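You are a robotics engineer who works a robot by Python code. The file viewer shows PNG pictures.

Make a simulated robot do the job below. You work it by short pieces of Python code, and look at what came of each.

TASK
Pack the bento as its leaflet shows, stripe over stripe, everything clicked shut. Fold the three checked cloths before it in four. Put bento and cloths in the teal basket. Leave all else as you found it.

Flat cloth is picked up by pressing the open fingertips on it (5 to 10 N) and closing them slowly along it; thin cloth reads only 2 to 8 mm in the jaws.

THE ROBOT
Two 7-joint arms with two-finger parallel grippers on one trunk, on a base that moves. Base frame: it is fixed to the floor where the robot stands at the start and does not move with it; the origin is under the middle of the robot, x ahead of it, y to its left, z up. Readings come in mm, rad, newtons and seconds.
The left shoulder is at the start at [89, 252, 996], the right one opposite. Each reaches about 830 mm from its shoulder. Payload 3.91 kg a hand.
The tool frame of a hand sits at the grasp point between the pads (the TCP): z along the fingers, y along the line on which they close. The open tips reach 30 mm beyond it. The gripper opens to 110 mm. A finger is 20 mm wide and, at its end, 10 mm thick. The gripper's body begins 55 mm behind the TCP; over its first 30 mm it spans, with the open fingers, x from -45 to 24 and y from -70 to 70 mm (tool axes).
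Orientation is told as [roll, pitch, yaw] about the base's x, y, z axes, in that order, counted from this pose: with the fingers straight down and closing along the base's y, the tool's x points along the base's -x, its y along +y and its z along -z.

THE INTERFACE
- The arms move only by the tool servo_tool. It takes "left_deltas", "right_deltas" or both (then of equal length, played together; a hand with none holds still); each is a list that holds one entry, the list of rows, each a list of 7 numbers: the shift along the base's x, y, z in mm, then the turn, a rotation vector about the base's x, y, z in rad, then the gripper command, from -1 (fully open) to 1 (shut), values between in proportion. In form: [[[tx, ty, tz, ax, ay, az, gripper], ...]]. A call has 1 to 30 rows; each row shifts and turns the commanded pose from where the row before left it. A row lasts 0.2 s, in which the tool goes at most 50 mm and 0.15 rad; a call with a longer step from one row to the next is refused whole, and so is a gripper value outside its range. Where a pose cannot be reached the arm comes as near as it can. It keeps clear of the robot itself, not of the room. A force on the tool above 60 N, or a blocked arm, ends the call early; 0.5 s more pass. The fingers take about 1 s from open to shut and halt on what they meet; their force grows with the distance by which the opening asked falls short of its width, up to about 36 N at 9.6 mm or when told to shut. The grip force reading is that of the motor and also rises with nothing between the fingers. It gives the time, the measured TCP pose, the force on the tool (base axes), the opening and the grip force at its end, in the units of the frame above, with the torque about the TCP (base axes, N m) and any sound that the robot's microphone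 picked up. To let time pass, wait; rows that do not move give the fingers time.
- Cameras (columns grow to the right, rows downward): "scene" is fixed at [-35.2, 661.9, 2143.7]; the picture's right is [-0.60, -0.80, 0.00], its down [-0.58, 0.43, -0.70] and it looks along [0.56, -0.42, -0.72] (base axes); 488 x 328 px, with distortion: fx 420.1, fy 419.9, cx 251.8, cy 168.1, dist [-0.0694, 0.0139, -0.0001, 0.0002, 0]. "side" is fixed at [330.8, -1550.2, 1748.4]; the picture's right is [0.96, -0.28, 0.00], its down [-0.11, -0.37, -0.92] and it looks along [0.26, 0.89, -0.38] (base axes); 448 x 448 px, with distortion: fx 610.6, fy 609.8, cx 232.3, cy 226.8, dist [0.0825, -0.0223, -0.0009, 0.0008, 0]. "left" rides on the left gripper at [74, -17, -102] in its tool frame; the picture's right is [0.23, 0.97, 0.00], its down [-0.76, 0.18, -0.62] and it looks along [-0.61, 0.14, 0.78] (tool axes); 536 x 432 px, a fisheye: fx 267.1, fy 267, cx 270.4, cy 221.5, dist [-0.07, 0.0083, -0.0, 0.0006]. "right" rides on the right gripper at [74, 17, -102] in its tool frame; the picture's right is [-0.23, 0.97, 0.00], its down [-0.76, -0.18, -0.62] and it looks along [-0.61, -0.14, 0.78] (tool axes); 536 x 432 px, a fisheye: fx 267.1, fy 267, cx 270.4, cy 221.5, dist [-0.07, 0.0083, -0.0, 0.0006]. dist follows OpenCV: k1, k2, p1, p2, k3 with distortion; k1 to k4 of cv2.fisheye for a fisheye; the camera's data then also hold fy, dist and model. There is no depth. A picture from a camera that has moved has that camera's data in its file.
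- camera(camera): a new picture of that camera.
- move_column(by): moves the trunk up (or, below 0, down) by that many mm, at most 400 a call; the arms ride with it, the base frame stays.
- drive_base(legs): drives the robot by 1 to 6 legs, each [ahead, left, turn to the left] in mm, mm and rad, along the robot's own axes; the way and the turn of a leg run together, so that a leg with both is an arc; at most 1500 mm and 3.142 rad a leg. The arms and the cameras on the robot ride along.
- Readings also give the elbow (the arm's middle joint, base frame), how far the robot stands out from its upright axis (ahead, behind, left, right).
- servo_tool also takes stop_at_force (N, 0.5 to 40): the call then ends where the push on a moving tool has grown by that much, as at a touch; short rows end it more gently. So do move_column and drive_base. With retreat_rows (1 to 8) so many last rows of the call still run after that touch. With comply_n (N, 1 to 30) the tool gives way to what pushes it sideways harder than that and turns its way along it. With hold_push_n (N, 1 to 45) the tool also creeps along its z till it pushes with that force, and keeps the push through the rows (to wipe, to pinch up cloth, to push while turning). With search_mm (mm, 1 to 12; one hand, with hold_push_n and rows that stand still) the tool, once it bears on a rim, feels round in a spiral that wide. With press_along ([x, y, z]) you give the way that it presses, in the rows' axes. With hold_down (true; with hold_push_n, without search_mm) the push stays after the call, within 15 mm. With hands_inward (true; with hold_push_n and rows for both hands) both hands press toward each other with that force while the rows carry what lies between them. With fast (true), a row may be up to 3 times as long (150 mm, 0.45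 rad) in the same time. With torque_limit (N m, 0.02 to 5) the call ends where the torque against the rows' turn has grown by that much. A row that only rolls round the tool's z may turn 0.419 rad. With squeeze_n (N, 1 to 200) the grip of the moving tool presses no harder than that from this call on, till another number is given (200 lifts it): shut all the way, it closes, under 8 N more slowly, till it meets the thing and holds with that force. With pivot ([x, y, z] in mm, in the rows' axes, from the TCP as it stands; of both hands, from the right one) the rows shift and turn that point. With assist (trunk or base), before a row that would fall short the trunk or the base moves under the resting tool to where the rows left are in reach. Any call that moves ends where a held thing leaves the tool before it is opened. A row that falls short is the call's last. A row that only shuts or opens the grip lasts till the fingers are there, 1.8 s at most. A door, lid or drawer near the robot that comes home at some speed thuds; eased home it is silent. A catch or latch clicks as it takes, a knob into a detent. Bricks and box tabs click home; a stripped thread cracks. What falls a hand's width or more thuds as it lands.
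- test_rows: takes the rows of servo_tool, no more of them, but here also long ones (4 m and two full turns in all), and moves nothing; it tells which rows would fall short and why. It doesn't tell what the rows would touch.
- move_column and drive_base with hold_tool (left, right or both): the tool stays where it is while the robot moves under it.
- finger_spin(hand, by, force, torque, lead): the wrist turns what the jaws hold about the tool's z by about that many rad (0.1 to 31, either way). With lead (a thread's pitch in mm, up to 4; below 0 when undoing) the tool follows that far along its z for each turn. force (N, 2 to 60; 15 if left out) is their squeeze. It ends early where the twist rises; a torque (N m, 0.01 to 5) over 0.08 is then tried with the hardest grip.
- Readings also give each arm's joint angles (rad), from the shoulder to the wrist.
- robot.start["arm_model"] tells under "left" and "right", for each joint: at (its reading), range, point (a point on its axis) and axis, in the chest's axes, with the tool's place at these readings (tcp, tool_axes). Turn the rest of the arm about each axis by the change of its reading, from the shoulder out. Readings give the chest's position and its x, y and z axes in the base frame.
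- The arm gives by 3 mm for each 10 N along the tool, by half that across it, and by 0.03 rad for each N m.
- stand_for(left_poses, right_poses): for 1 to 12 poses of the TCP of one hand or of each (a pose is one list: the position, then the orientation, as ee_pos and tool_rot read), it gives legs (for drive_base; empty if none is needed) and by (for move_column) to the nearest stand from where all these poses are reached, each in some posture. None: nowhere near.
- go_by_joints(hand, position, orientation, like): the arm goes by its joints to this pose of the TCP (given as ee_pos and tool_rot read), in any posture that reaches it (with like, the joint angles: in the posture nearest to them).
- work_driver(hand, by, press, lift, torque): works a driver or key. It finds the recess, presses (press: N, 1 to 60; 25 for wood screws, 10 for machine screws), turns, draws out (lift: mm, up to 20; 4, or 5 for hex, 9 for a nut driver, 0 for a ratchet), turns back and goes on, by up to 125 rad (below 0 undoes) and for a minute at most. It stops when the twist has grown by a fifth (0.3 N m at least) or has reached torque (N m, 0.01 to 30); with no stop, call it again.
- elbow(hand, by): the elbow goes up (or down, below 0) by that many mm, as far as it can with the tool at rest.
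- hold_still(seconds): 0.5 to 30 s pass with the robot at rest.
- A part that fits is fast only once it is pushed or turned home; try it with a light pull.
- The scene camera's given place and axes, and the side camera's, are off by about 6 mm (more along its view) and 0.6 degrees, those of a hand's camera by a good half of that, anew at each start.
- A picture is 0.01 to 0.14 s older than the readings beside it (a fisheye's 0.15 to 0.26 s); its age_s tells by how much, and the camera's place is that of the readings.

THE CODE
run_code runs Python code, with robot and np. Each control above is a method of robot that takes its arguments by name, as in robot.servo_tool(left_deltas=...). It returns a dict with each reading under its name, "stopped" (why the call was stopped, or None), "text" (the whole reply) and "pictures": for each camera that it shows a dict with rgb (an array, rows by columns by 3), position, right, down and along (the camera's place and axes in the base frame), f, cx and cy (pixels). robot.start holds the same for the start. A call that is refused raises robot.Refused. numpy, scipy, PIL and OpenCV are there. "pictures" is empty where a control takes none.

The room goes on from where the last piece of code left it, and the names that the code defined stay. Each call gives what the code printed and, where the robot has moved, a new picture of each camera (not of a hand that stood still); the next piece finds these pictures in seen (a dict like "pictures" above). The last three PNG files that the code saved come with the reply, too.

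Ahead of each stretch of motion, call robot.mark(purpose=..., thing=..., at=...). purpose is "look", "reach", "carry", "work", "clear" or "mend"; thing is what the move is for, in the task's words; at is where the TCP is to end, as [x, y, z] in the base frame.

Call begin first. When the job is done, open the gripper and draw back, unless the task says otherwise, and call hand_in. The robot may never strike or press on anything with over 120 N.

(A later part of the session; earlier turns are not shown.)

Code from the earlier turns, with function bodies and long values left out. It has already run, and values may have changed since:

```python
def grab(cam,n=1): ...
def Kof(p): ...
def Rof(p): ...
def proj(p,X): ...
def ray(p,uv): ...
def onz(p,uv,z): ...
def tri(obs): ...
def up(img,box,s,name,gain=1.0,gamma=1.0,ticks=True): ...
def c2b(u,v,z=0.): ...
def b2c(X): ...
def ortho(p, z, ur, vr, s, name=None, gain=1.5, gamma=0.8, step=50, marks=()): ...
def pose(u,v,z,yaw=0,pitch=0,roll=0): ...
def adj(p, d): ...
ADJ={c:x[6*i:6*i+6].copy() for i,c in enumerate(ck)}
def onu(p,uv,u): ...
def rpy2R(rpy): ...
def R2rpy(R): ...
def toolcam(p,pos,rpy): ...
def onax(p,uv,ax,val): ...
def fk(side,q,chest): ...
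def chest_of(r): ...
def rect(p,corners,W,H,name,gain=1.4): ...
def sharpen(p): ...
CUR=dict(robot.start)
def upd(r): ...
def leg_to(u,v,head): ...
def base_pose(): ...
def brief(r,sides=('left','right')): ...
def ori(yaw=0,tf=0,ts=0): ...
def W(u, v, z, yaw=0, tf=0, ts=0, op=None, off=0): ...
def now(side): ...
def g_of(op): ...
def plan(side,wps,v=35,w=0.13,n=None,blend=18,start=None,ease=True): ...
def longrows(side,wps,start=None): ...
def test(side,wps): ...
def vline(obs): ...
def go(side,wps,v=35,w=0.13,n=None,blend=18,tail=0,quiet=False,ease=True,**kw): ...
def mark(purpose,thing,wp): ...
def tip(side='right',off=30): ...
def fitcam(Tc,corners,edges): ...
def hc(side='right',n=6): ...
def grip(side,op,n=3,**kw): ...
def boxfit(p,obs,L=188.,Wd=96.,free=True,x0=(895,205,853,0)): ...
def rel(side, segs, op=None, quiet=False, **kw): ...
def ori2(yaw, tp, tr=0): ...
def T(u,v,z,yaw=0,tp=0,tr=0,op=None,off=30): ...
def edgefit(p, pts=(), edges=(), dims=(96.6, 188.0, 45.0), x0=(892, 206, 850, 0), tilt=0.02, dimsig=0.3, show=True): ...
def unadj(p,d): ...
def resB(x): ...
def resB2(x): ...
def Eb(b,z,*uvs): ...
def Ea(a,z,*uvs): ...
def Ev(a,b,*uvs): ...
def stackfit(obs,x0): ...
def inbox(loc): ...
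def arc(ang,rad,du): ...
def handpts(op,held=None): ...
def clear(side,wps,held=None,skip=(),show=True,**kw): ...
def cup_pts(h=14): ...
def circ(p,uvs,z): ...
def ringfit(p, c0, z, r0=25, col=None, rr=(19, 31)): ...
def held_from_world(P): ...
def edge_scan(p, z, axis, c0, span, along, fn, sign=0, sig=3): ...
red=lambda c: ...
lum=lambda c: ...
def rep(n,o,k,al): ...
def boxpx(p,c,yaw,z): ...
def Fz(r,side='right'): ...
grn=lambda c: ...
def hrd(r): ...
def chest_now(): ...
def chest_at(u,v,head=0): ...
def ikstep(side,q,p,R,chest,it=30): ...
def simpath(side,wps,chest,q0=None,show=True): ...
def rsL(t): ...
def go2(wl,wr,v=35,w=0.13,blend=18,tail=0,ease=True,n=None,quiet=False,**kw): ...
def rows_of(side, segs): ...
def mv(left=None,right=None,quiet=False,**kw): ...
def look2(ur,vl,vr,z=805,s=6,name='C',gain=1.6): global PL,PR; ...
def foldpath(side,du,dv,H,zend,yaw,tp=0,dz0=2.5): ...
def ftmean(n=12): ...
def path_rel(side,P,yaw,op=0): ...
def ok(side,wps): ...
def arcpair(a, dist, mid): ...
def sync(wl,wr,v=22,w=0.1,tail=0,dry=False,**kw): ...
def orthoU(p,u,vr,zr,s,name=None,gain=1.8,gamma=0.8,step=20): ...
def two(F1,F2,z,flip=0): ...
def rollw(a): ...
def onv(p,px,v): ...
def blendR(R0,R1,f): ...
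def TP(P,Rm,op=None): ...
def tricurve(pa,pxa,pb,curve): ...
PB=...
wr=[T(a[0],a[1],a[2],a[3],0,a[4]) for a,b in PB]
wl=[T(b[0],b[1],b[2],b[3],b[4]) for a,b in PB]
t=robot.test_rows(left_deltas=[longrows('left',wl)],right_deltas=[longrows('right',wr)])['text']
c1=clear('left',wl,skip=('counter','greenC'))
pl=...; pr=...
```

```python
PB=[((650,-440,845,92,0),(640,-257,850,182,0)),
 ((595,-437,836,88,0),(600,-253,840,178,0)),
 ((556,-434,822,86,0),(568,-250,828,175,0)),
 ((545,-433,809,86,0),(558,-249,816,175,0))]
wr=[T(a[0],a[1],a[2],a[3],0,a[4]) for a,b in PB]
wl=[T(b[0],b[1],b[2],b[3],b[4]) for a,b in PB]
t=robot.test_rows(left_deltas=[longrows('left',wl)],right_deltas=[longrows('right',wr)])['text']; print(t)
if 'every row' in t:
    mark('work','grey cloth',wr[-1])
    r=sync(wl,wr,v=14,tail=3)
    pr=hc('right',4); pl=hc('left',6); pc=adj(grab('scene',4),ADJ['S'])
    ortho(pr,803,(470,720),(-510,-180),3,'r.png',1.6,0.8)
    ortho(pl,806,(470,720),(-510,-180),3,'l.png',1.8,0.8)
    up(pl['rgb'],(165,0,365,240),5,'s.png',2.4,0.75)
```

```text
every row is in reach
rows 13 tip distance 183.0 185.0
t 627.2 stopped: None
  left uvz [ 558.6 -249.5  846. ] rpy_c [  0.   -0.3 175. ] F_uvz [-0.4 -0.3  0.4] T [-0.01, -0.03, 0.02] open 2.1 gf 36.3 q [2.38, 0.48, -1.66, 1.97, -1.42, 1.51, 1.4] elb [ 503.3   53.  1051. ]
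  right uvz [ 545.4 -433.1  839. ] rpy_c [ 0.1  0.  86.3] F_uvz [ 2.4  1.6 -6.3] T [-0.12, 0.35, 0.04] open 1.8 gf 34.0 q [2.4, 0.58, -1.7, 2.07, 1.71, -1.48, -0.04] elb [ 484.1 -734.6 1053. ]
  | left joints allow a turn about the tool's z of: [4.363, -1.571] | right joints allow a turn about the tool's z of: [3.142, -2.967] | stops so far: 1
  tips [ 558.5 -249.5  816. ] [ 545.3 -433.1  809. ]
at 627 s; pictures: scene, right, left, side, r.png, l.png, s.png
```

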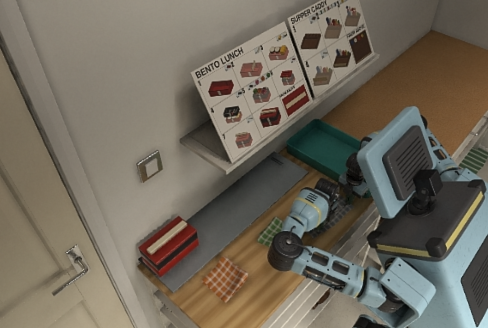

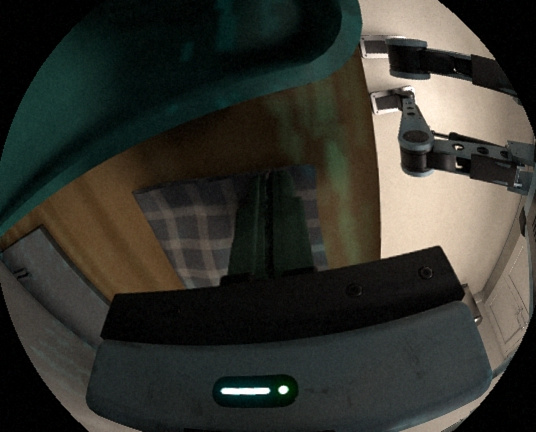

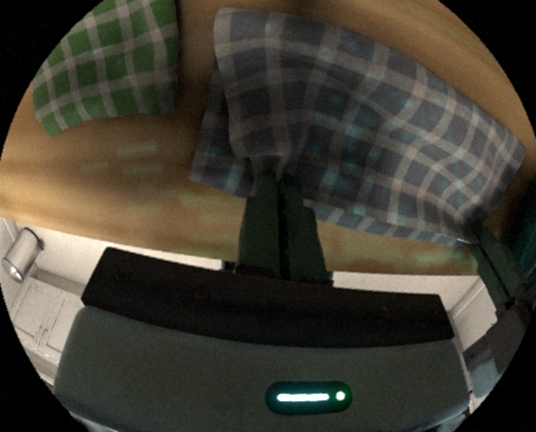

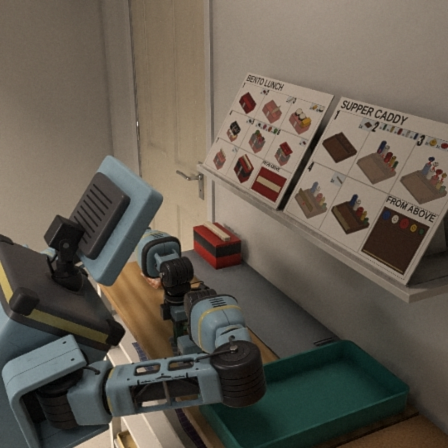

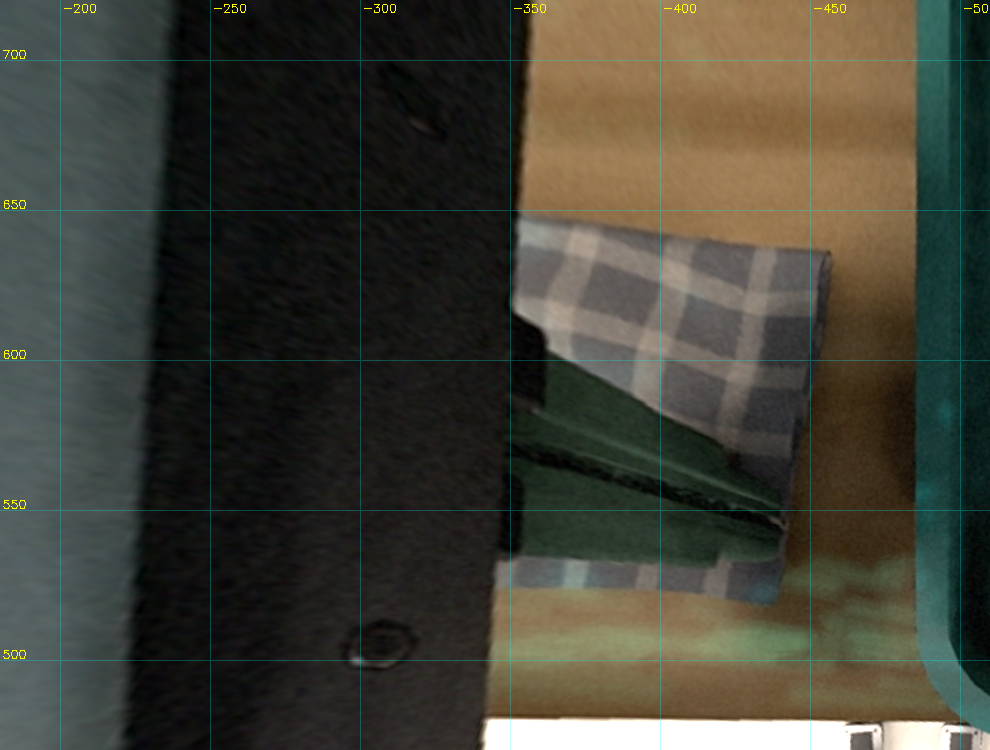

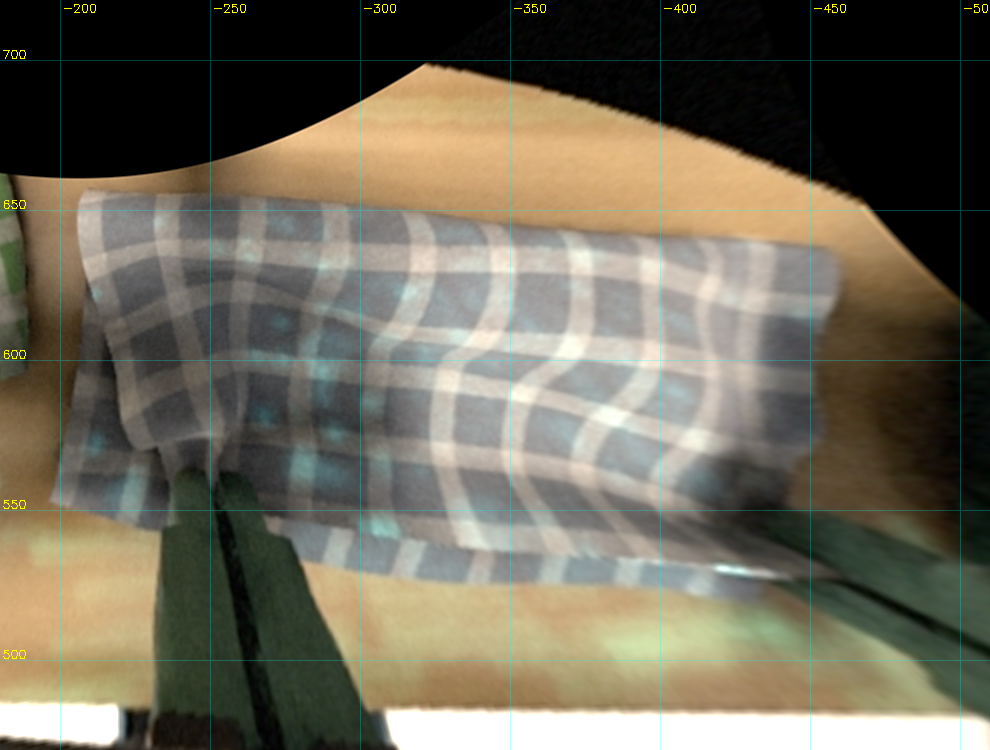

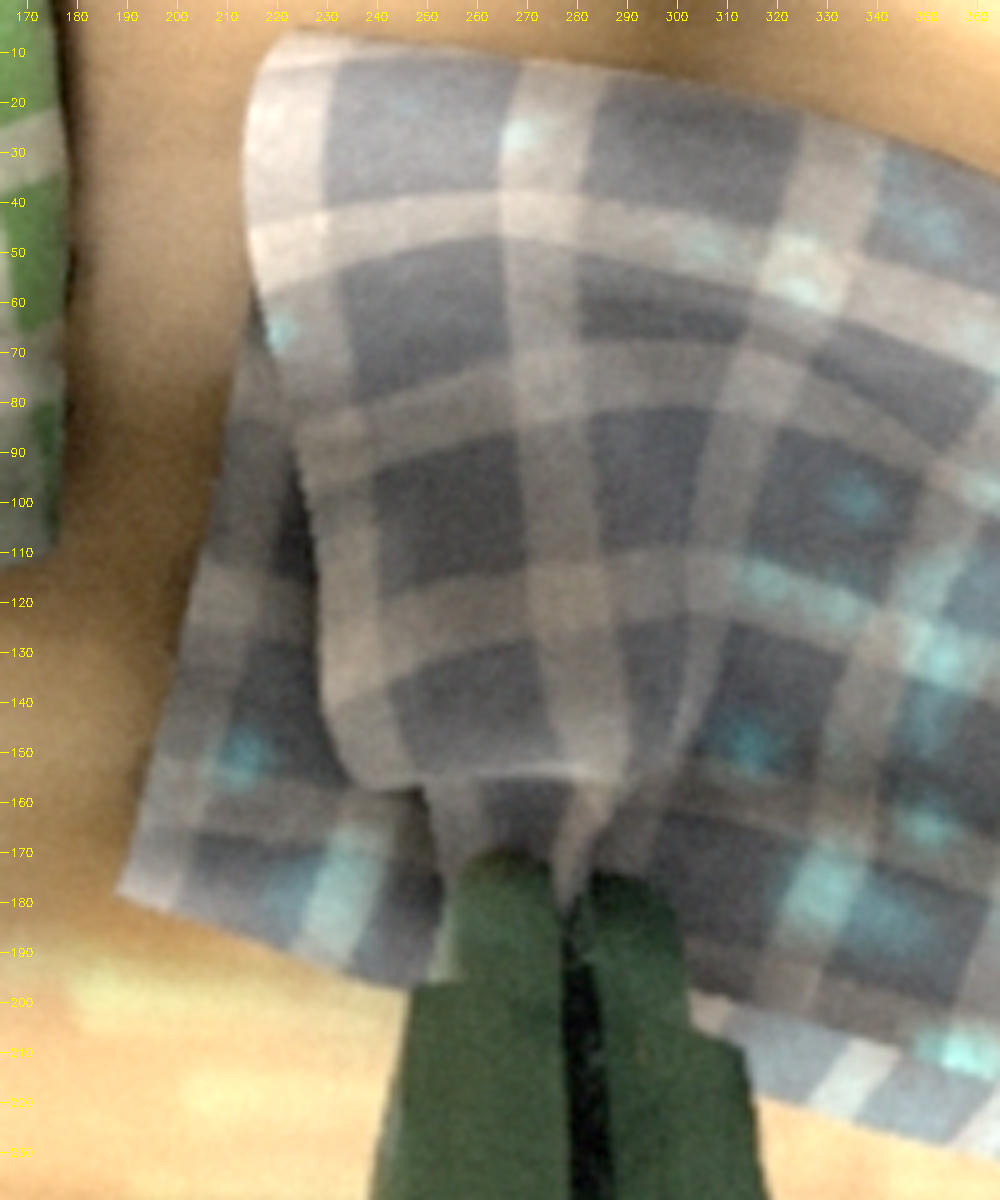

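```python
mark('clear','grey cloth',T(560,-240,860,175))
r=mv(left=[(-3,4,0,3,44)],right=[(-6,0,0,3,22)])
wl=[T(556,-240,850,175,op=50),T(575,-170,905,178,op=50),T(600,-120,930,180,op=50)]
wr=[T(536,-433,845,86,op=26),T(565,-400,880,45,op=50),T(600,-333,885,-5,op=80)]
t=robot.test_rows(left_deltas=[longrows('left',wl)],right_deltas=[longrows('right',wr)])['text']; print(t)
clear('left',wl,skip=('counter',)); clear('right',wr,skip=('counter',))
if 'every row' in t:
    mark('reach','grey cloth',wr[-1])
    r=sync(wl,wr,v=22,w=0.12,tail=3)
    pr=hc('right',6); pl=hc('left',6); pc=adj(grab('scene',4),ADJ['S'])
    ortho(pr,803,(470,720),(-490,-160),3,'r.png',1.5,0.8)
    ortho(pl,806,(470,720),(-490,-160),3,'l.png',1.5,0.8)
```

```text
t 628.3 None []
   left tip [ 555.6 -245.   815.8] F [-0.6 -0.3  0.2] T [0.04, -0.08, 0.0] open 44.5 gf 0.0
   right tip [ 539.4 -433.8  808.8] F [ 2.3  1.1 -6.4] T [-0.1, 0.38, 0.01] open 21.8 gf 0.0
every row is in reach
clearance {'greenC': 21.3}
clearance {}
rows 16 tip distance 190.0 234.0
t 632.2 stopped: None
  left uvz [ 599.8 -119.8  959.8] rpy_c [   0.2   -0.2 -179.9] F_uvz [-0.4 -0.   0. ] T [0.01, -0.06, 0.0] open 49.4 gf 0.0 q [2.54, 0.77, -1.55, 1.85, -1.25, 1.75, 1.12] elb [ 443.1  138.7 1085. ]
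  right uvz [ 599.6 -332.   914.8] rpy_c [ 0.  -0.4 -5.3] F_uvz [ 0.4  0.2 -1.4] T [-0.03, 0.05, 0.0] open 80.9 gf 0.1 q [2.61, 0.23, -1.75, 1.63, 1.96, -1.47, 1.44] elb [ 500.8 -624.7 1123. ]
  | left joints allow a turn about the tool's z of: [4.189, -1.92] | right joints allow a turn about the tool's z of: [1.745, -4.363] | stops so far: 1
  tips [ 599.7 -120.   929.8] [ 599.8 -332.1  884.8]
at 632 s; pictures: scene, right, left, side, r.png, l.png
```

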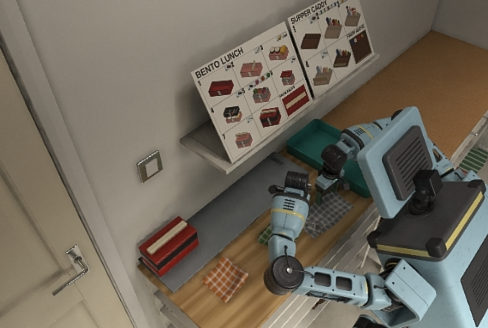

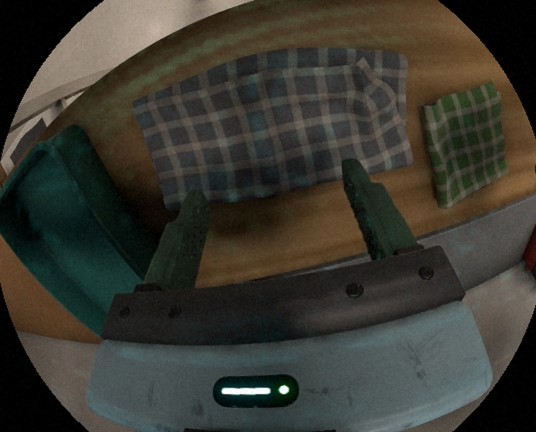

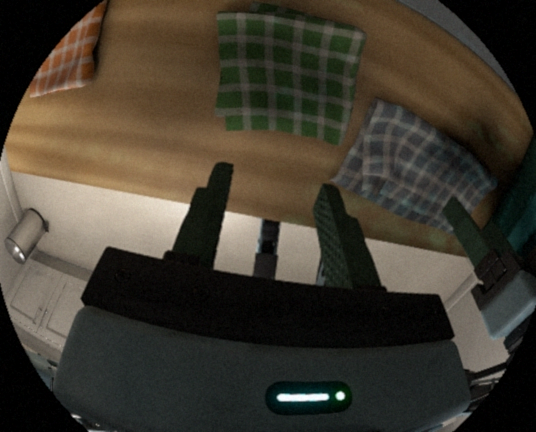

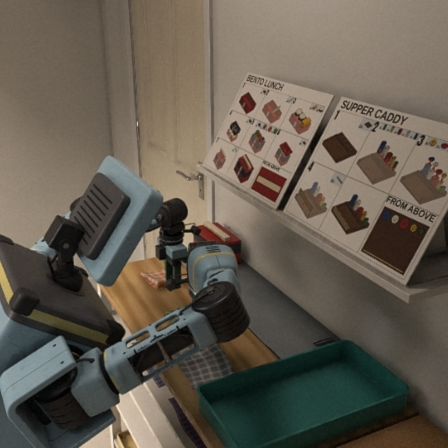

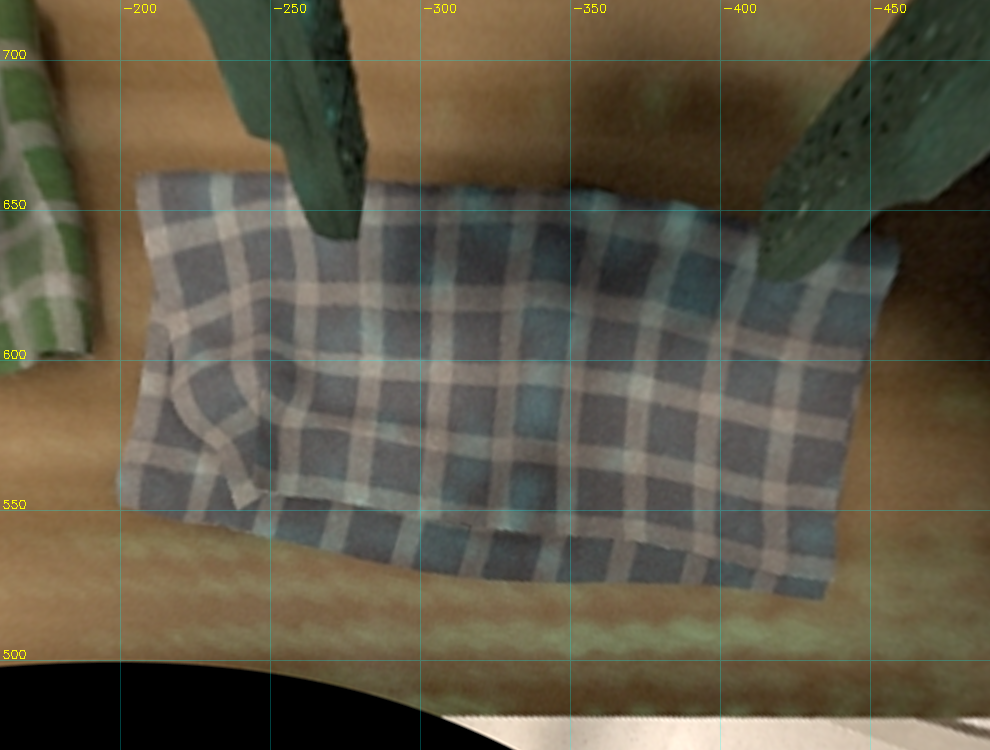

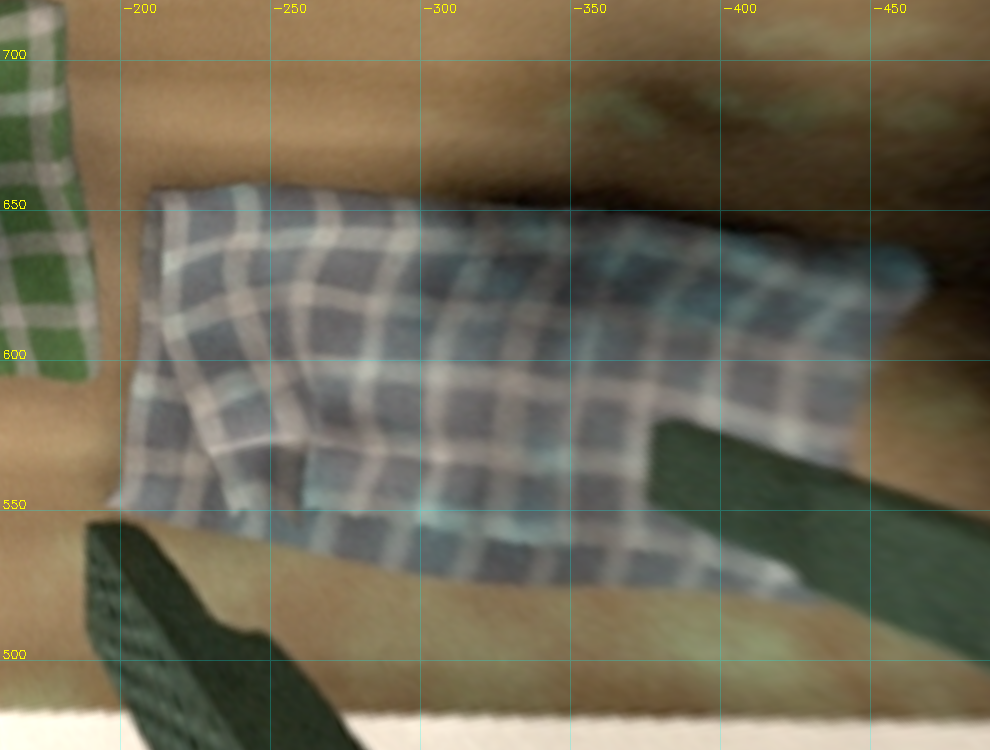

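```python
wp=[T(630,-331,850,-6,op=76),T(639,-331,822,-6,op=76),T(639,-331,808,-6,op=76)]
print(ok('right',wp))
mark('work','grey cloth',T(639,-331,801,-6))
r=go('right',wp,v=18,blend=8)
r=mv(right=[(0,0,-11,4,None)],stop_at_force=4)
r=mv(right=[(0,0,0,2,None),(0,0,0,10,16),(0,0,0,1,None)],hold_push_n=6)
pr=hc('right',6); pl=hc('left',6)
up(pr['rgb'],(60,0,500,280),2.4,'r.png',1.7,0.8)
ortho(pl,806,(470,720),(-490,-160),3,'l.png',1.5,0.8)
```

```text
True
t 634.0 stopped: None
  right uvz [ 638.9 -331.   838.3] rpy_c [-0.1  0.4 -5.7] F_uvz [ 0.5  0.2 -1.3] T [-0.03, 0.08, 0.0] open 74.9 gf 0.1 q [2.48, 0.18, -1.85, 1.51, 1.87, -1.37, 1.35] elb [ 517.2 -609.5 1081. ]
  | right joints allow a turn about the tool's z of: [2.094, -4.363] | stops so far: 1
t 635.6 stopped in row 4 (right hand): the force on the tool changed by as much as was asked; the commanded pose now lies on the row's line, as far along as the tool got []
   right tip [ 638.8 -331.8  800.7] F [0.1 0.1 1. ] T [-0.06, -0.03, 0.02] open 74.9 gf 0.0
t 639.1 None []
   right tip [ 638.9 -331.8  800. ] F [-0.5 -0.7  6.4] T [-0.08, 0.01, 0.0] open 16.6 gf 1.8
at 639 s; pictures: scene, right, side, r.png, l.png
```

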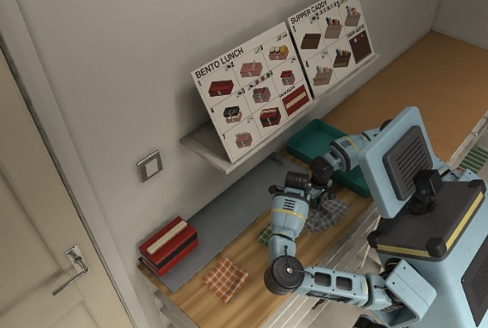

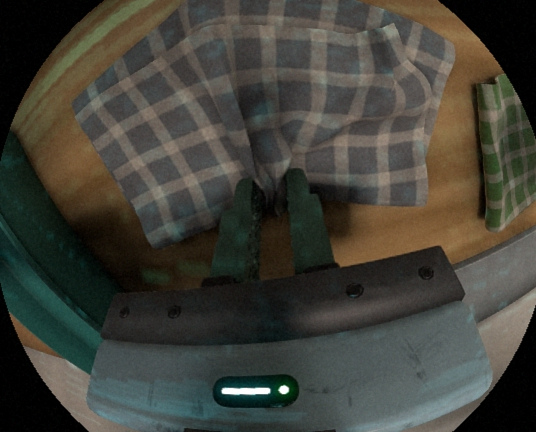

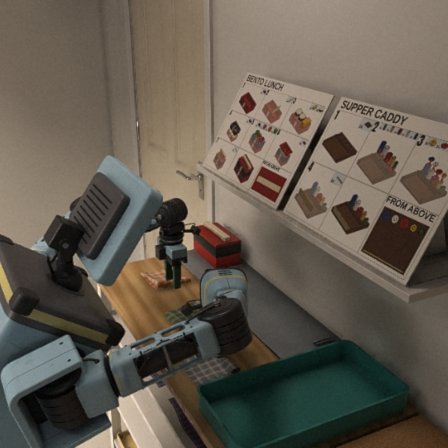

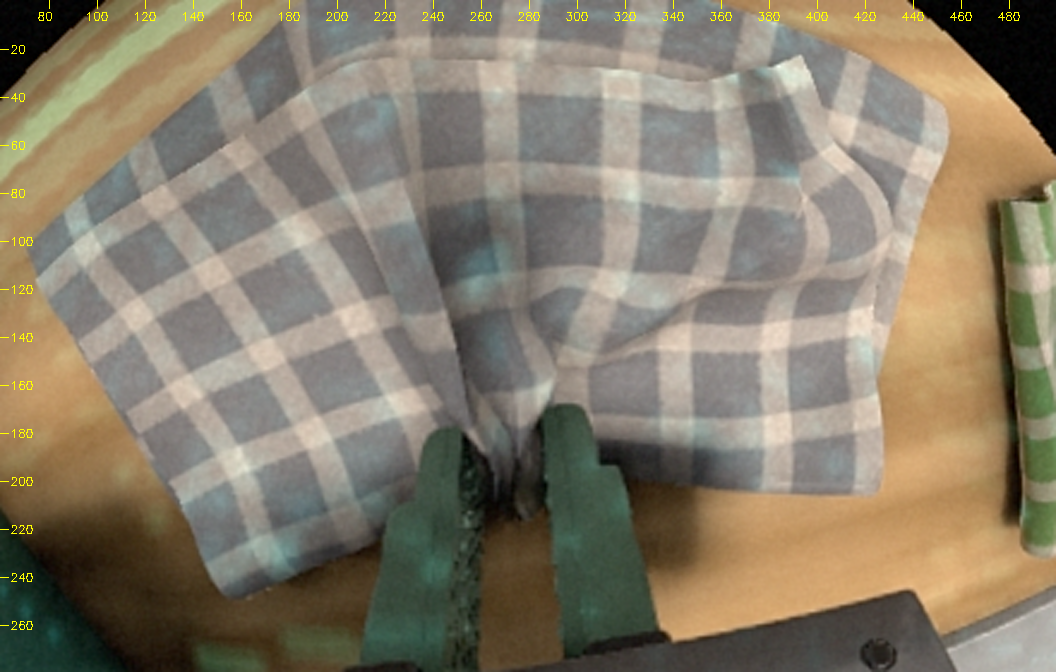

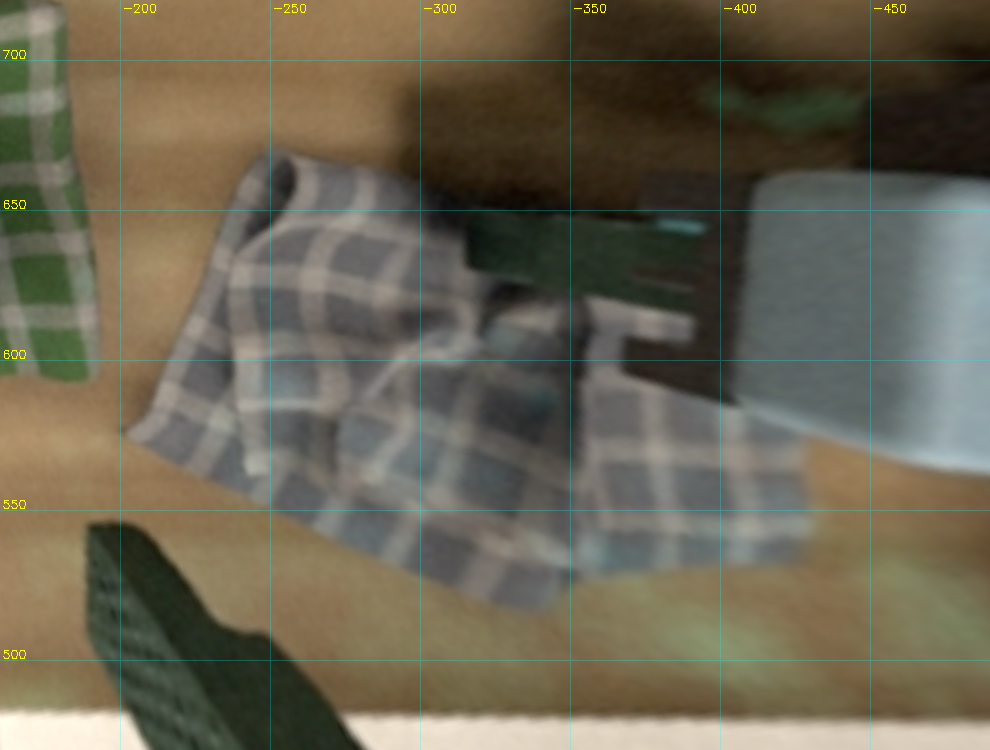

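```python
ortho(pr,802,(490,700),(-470,-180),3.5,'r.png',1.7,0.8,step=20)
for n,px in dict(RlowF=(72,104),RtopF=(75,117),Rcrease=(152,248),LlowF=(454,46),Lcrease=(426,204),LtopF=(395,25)).items():
    print(n,b2c(onz(pr,px,802)),b2c(onz(pr,px,812)))
```

```text
RlowF [[ 536.6 -423.8  802. ]] [[ 538.7 -414.7  812. ]]
RtopF [[ 545.3 -426.4  802. ]] [[ 546.8 -417.   812. ]]
Rcrease [[ 656.5 -431.3  802. ]] [[ 649.2 -421.5  812. ]]
LlowF [[ 577.  -205.1  802. ]] [[ 576.  -213.1  812. ]]
Lcrease [[ 680.8 -236.2  802. ]] [[ 671.6 -241.7  812. ]]
LtopF [[ 564.2 -242.6  802. ]] [[ 564.2 -247.6  812. ]]
at 639 s; pictures: r.png
```

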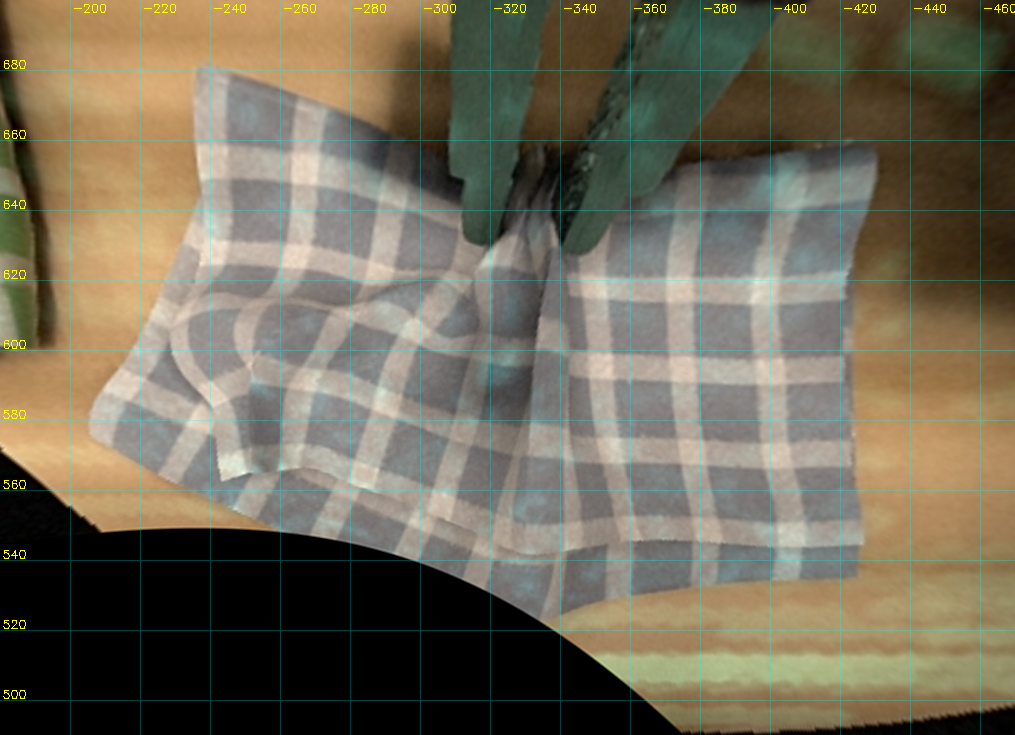

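```python
wp=[T(639,-332,807,-6,op=18),T(634,-330,822,-6,op=44),T(606,-324,826,-7,op=56),T(600,-323,809,-7,op=56)]
print(ok('right',wp))
mark('reach','grey cloth',T(600,-323,801,-7))
r=go('right',wp,v=10,blend=6)
r=mv(right=[(0,0,-12,4,None)],stop_at_force=4)
r=mv(right=[(0,0,0,2,None),(0,0,0,9,0),(0,0,0,2,None)],hold_push_n=6)
pr0=hc('right',4); ortho(pr0,802,(490,700),(-470,-180),3.5,'s.png',1.7,0.8,step=20)
mark('work','grey cloth',T(600,-323,828,-7))
r=mv(right=[(0,0,28,4,None),(0,0,0,2,None)])
pr=hc('right',6); pl=hc('left',6)
up(pr['rgb'],(60,0,500,280),2.4,'r.png',1.7,0.8)
up(pl['rgb'],(300,60,520,260),4.5,'l.png',1.7,0.8)
```

```text
True
t 641.3 stopped: None
  right uvz [ 599.2 -322.6  837.2] rpy_c [ 0.3  0.1 -6.5] F_uvz [0.  0.2 0.1] T [-0.01, -0.01, 0.0] open 55.6 gf 0.0 q [2.5, 0.2, -1.84, 1.66, 1.85, -1.34, 1.5] elb [ 514.2 -614.2 1087.8]
  | right joints allow a turn about the tool's z of: [1.571, -4.538] | stops so far: 1
t 642.6 stopped in row 4 (right hand): the force on the tool changed by as much as was asked; the commanded pose now lies on the row's line, as far along as the tool got []
   right tip [ 599.5 -322.5  800.5] F [-0.2 -0.3  0.7] T [0.0, -0.03, 0.0] open 55.6 gf 0.1
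t 645.7 None []
   right tip [ 599.8 -322.6  800.1] F [-0.3 -0.6  6.5] T [-0.04, -0.04, -0.01] open 3.4 gf 33.8
t 647.0 None []
   right tip [ 599.9 -322.7  825.7] F [-0.4 -0.1 -0.1] T [-0.0, -0.06, 0.0] open 3.4 gf 32.3
at 647 s; pictures: scene, right, side, s.png, r.png, l.png
```

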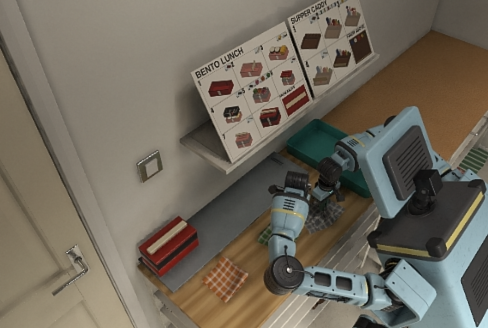

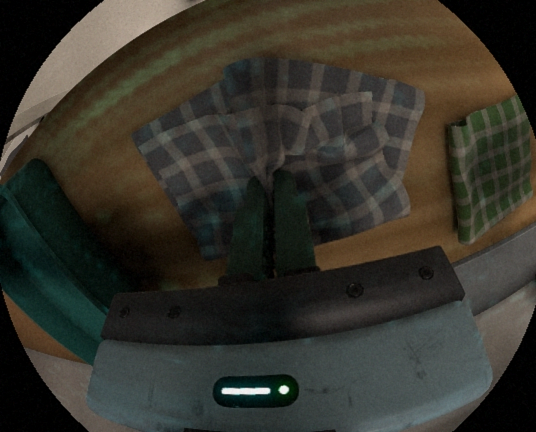

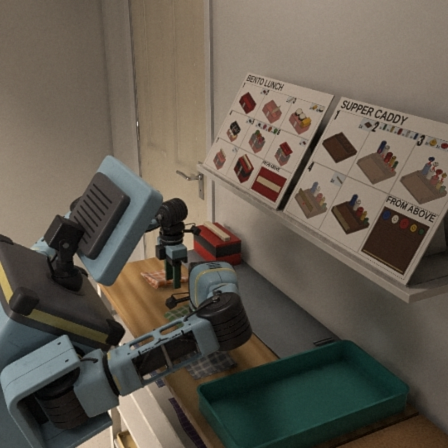

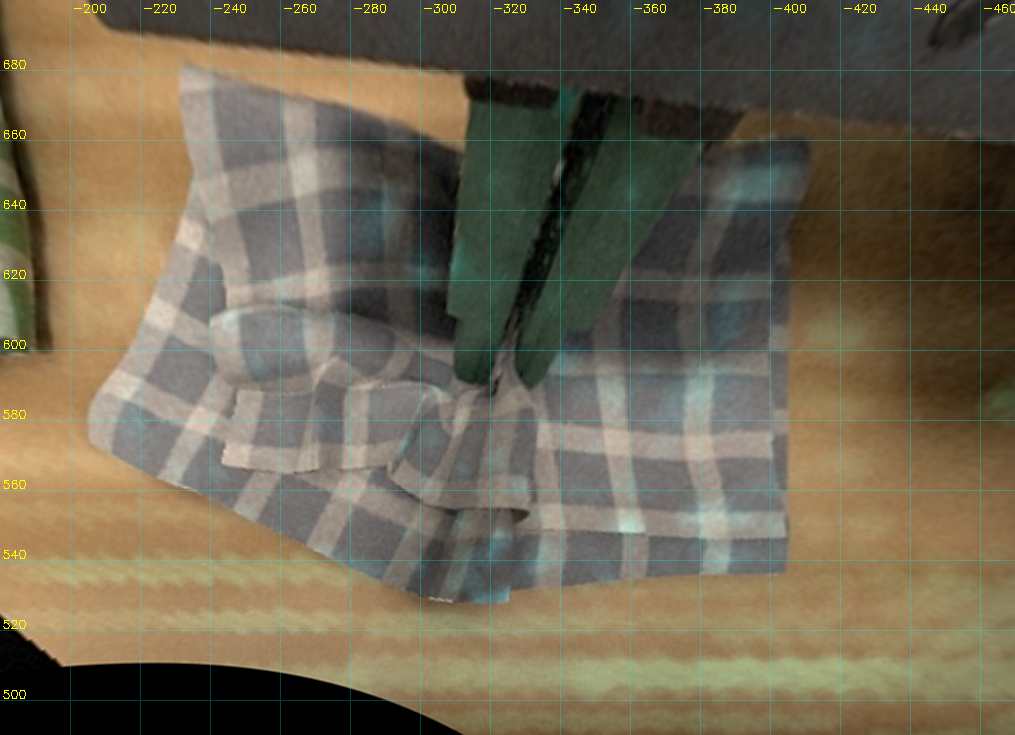

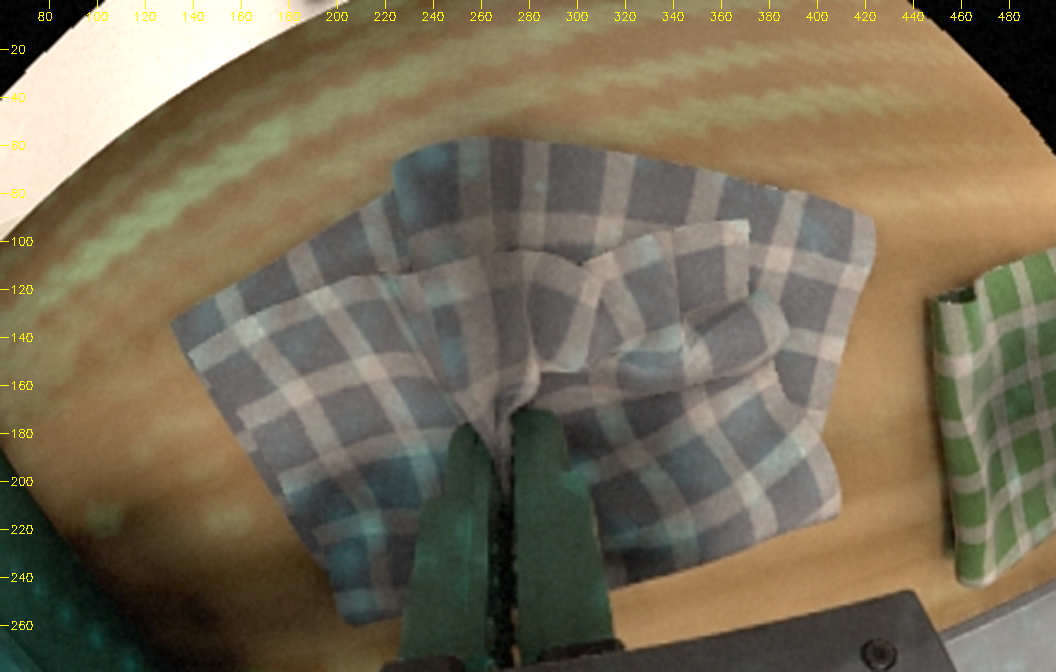

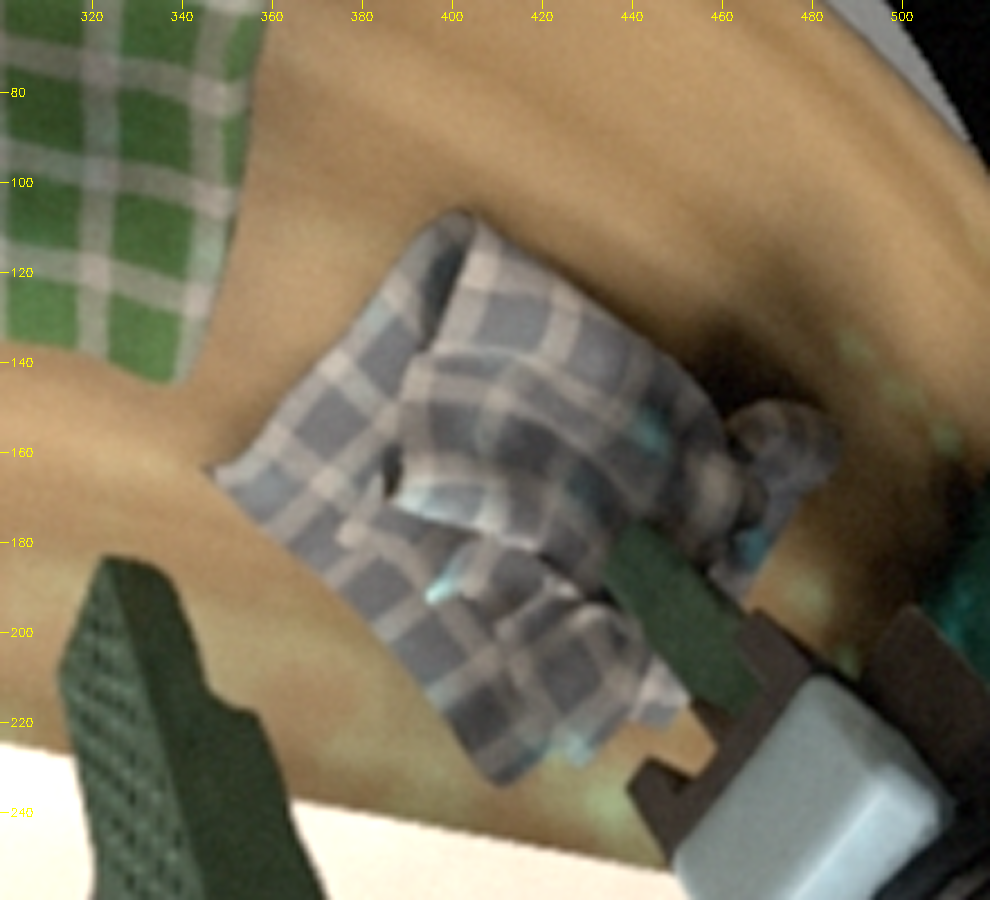

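```python
for n,px in dict(RlowF=(131,133),LlowF=(424,93),Lcrease=(409,213),Rcrease=(203,259)).items(): print(n,b2c(onz(pr,px,802)))
wp=[T(600,-325,880,-7),T(600,-335,935,5)]
print(ok('right',wp))
r=go('right',wp,v=14,tail=4)
pr=hc('right',6); pl=hc('left',6); ps=adj(grab('side',6),ADJ['D']); pc=adj(grab('scene',6),ADJ['S'])
up(pr['rgb'],(150,40,400,280),4,'r.png',1.7,0.8)
up(pl['rgb'],(340,100,536,300),5,'l.png',1.7,0.8)
up(pc['rgb'],(280,160,370,250),10,'s.png',1.4,0.8)
```

```text
RlowF [[ 538.7 -400.5  802. ]]
LlowF [[ 574.5 -208.7  802. ]]
Lcrease [[ 671.2 -229.5  802. ]]
Rcrease [[ 660.5 -406.7  802. ]]
True
t 649.9 stopped: None
  right uvz [ 599.6 -335.2  965.1] rpy_c [ 0.  -0.4  5.2] F_uvz [-0.1 -0.1 -0.9] T [0.0, 0.0, -0.04] open 3.4 gf 33.5 q [2.64, 0.24, -1.66, 1.57, 1.99, -1.59, 1.23] elb [ 494.5 -625.5 1137.1]
  | right joints allow a turn about the tool's z of: [1.92, -4.189] | stops so far: 1
at 650 s; pictures: scene, right, side, r.png, l.png, s.png
```

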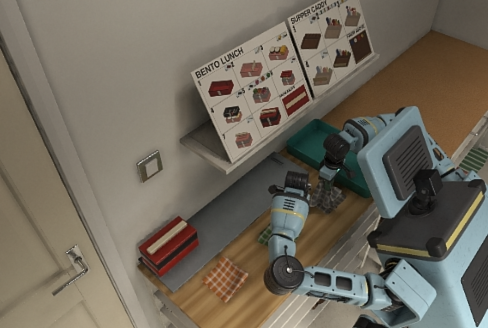

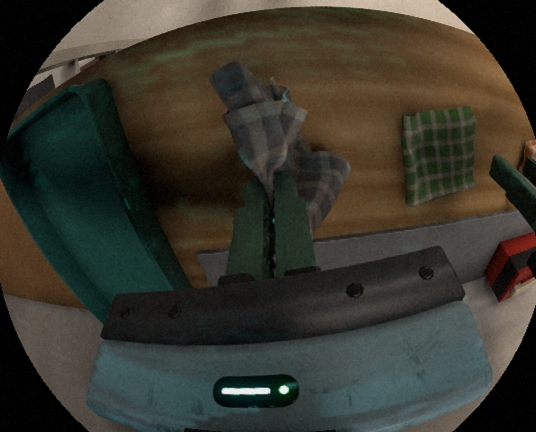

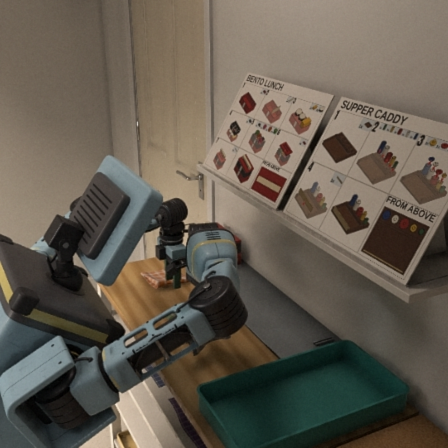

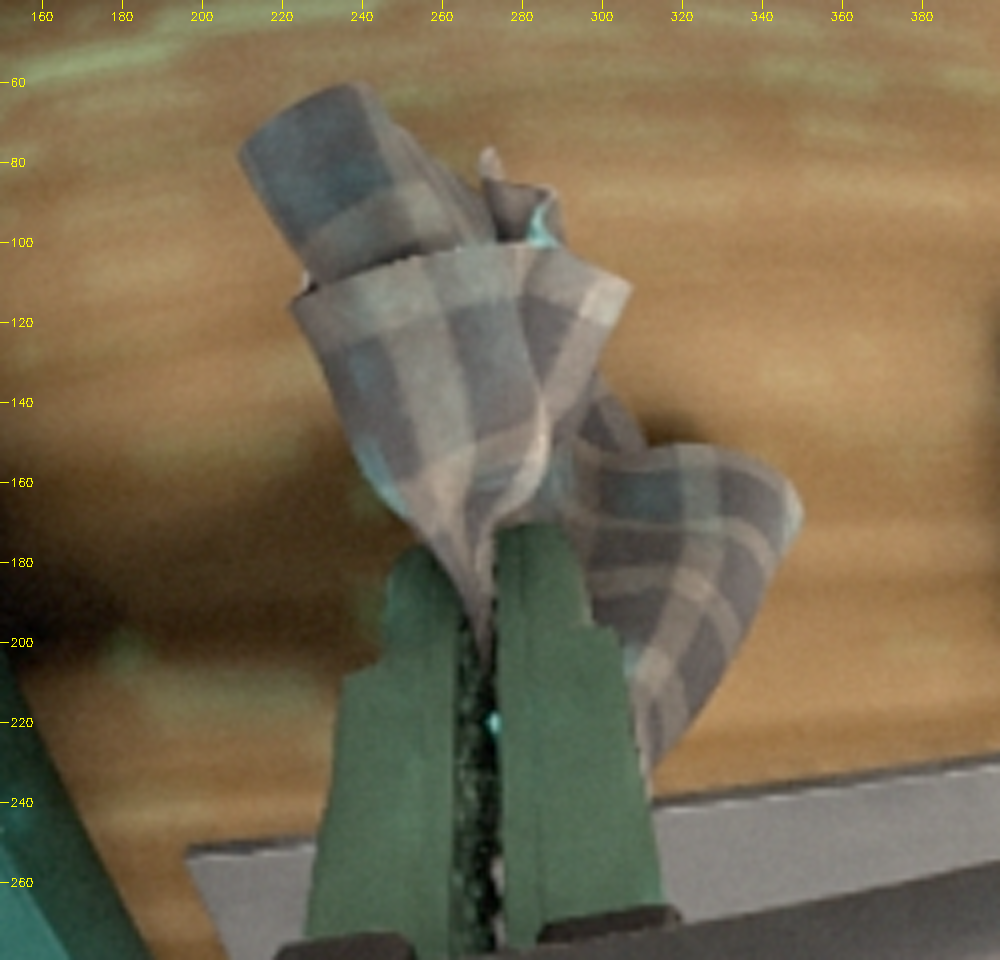

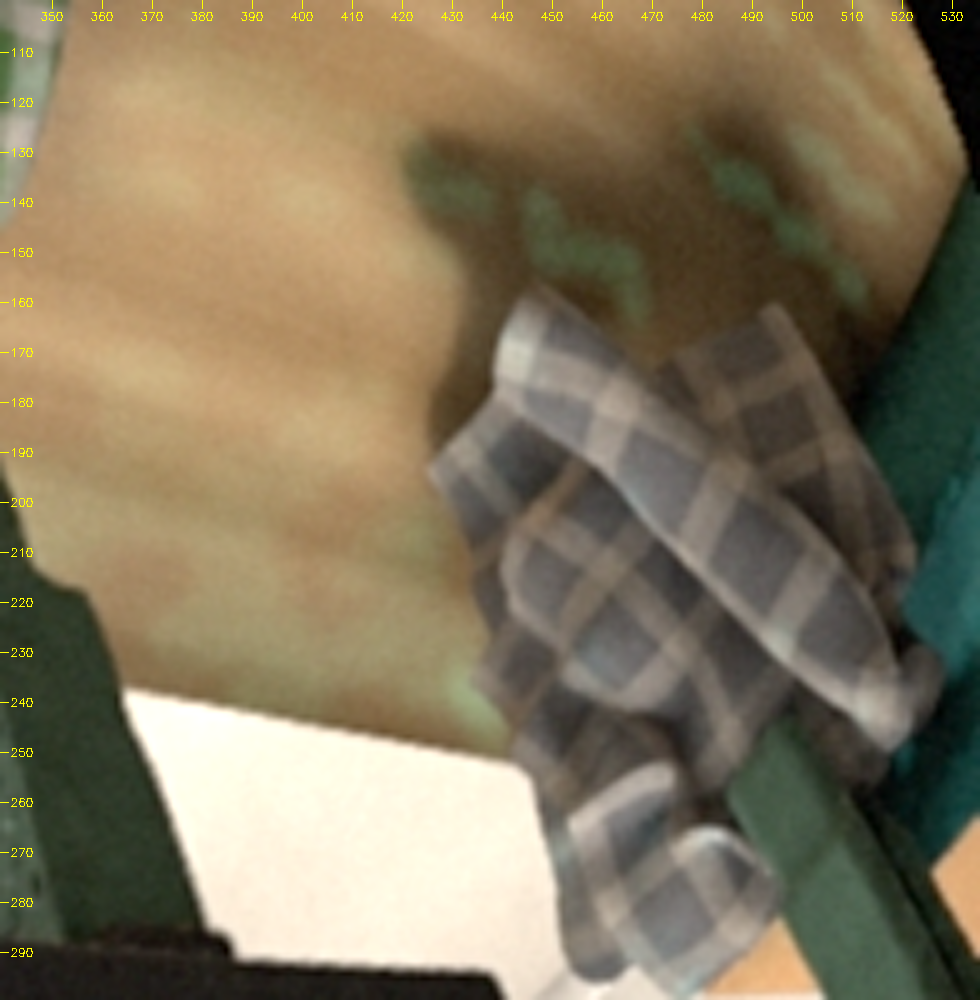

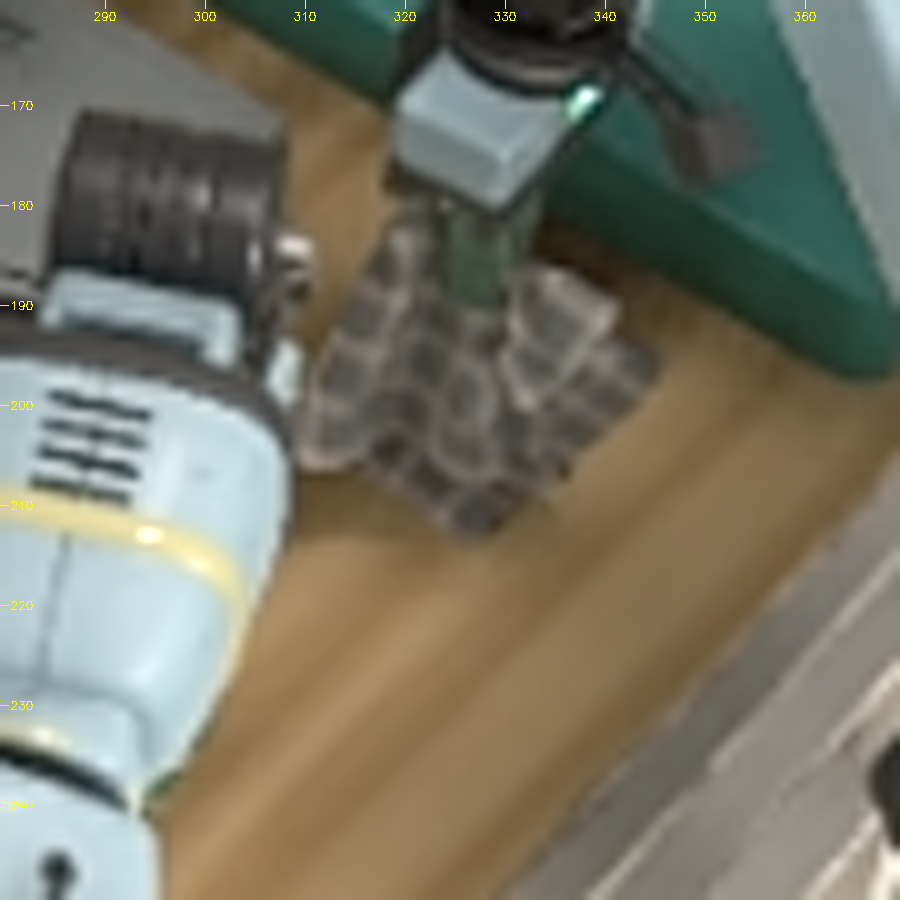

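```python
wp=[T(595,-390,985,30),T(580,-520,990,70),T(572,-612,975,90),T(585,-616,915,90),T(660,-616,886,90),T(728,-616,842,90),T(758,-616,822,90),T(770,-616,815,90)]
good=ok('right',wp); c=clear('right',wp,skip=('counter',))
if good and c>10:
    mark('carry','grey cloth',wp[-1])
    r=go('right',wp,v=24,w=0.11,blend=25,tail=3)
    pr=hc('right',6); ps=adj(grab('side',6),ADJ['D']); pc=adj(grab('scene',6),ADJ['S'])
    ortho(pr,808,(620,860),(-750,-490),3.5,'r.png',2.2,0.8,step=20)
    up(ps['rgb'],(240,330,400,448),6,'s.png',1.5,0.8)
```

```text
clearance {}
t 657.1 stopped: None
  right uvz [ 770.4 -615.4  844.8] rpy_c [ 0.1  0.1 90.2] F_uvz [ 1.4  0.6 -5.1] T [-0.07, 0.26, -0.03] open 3.4 gf 32.5 q [2.26, 0.59, -1.57, 1.09, 1.6, -1.63, -1.07] elb [ 487.8 -736.2 1016. ]
  | right joints allow a turn about the tool's z of: [4.014, -1.92] | stops so far: 1
at 657 s; pictures: scene, right, side, r.png, s.png
```

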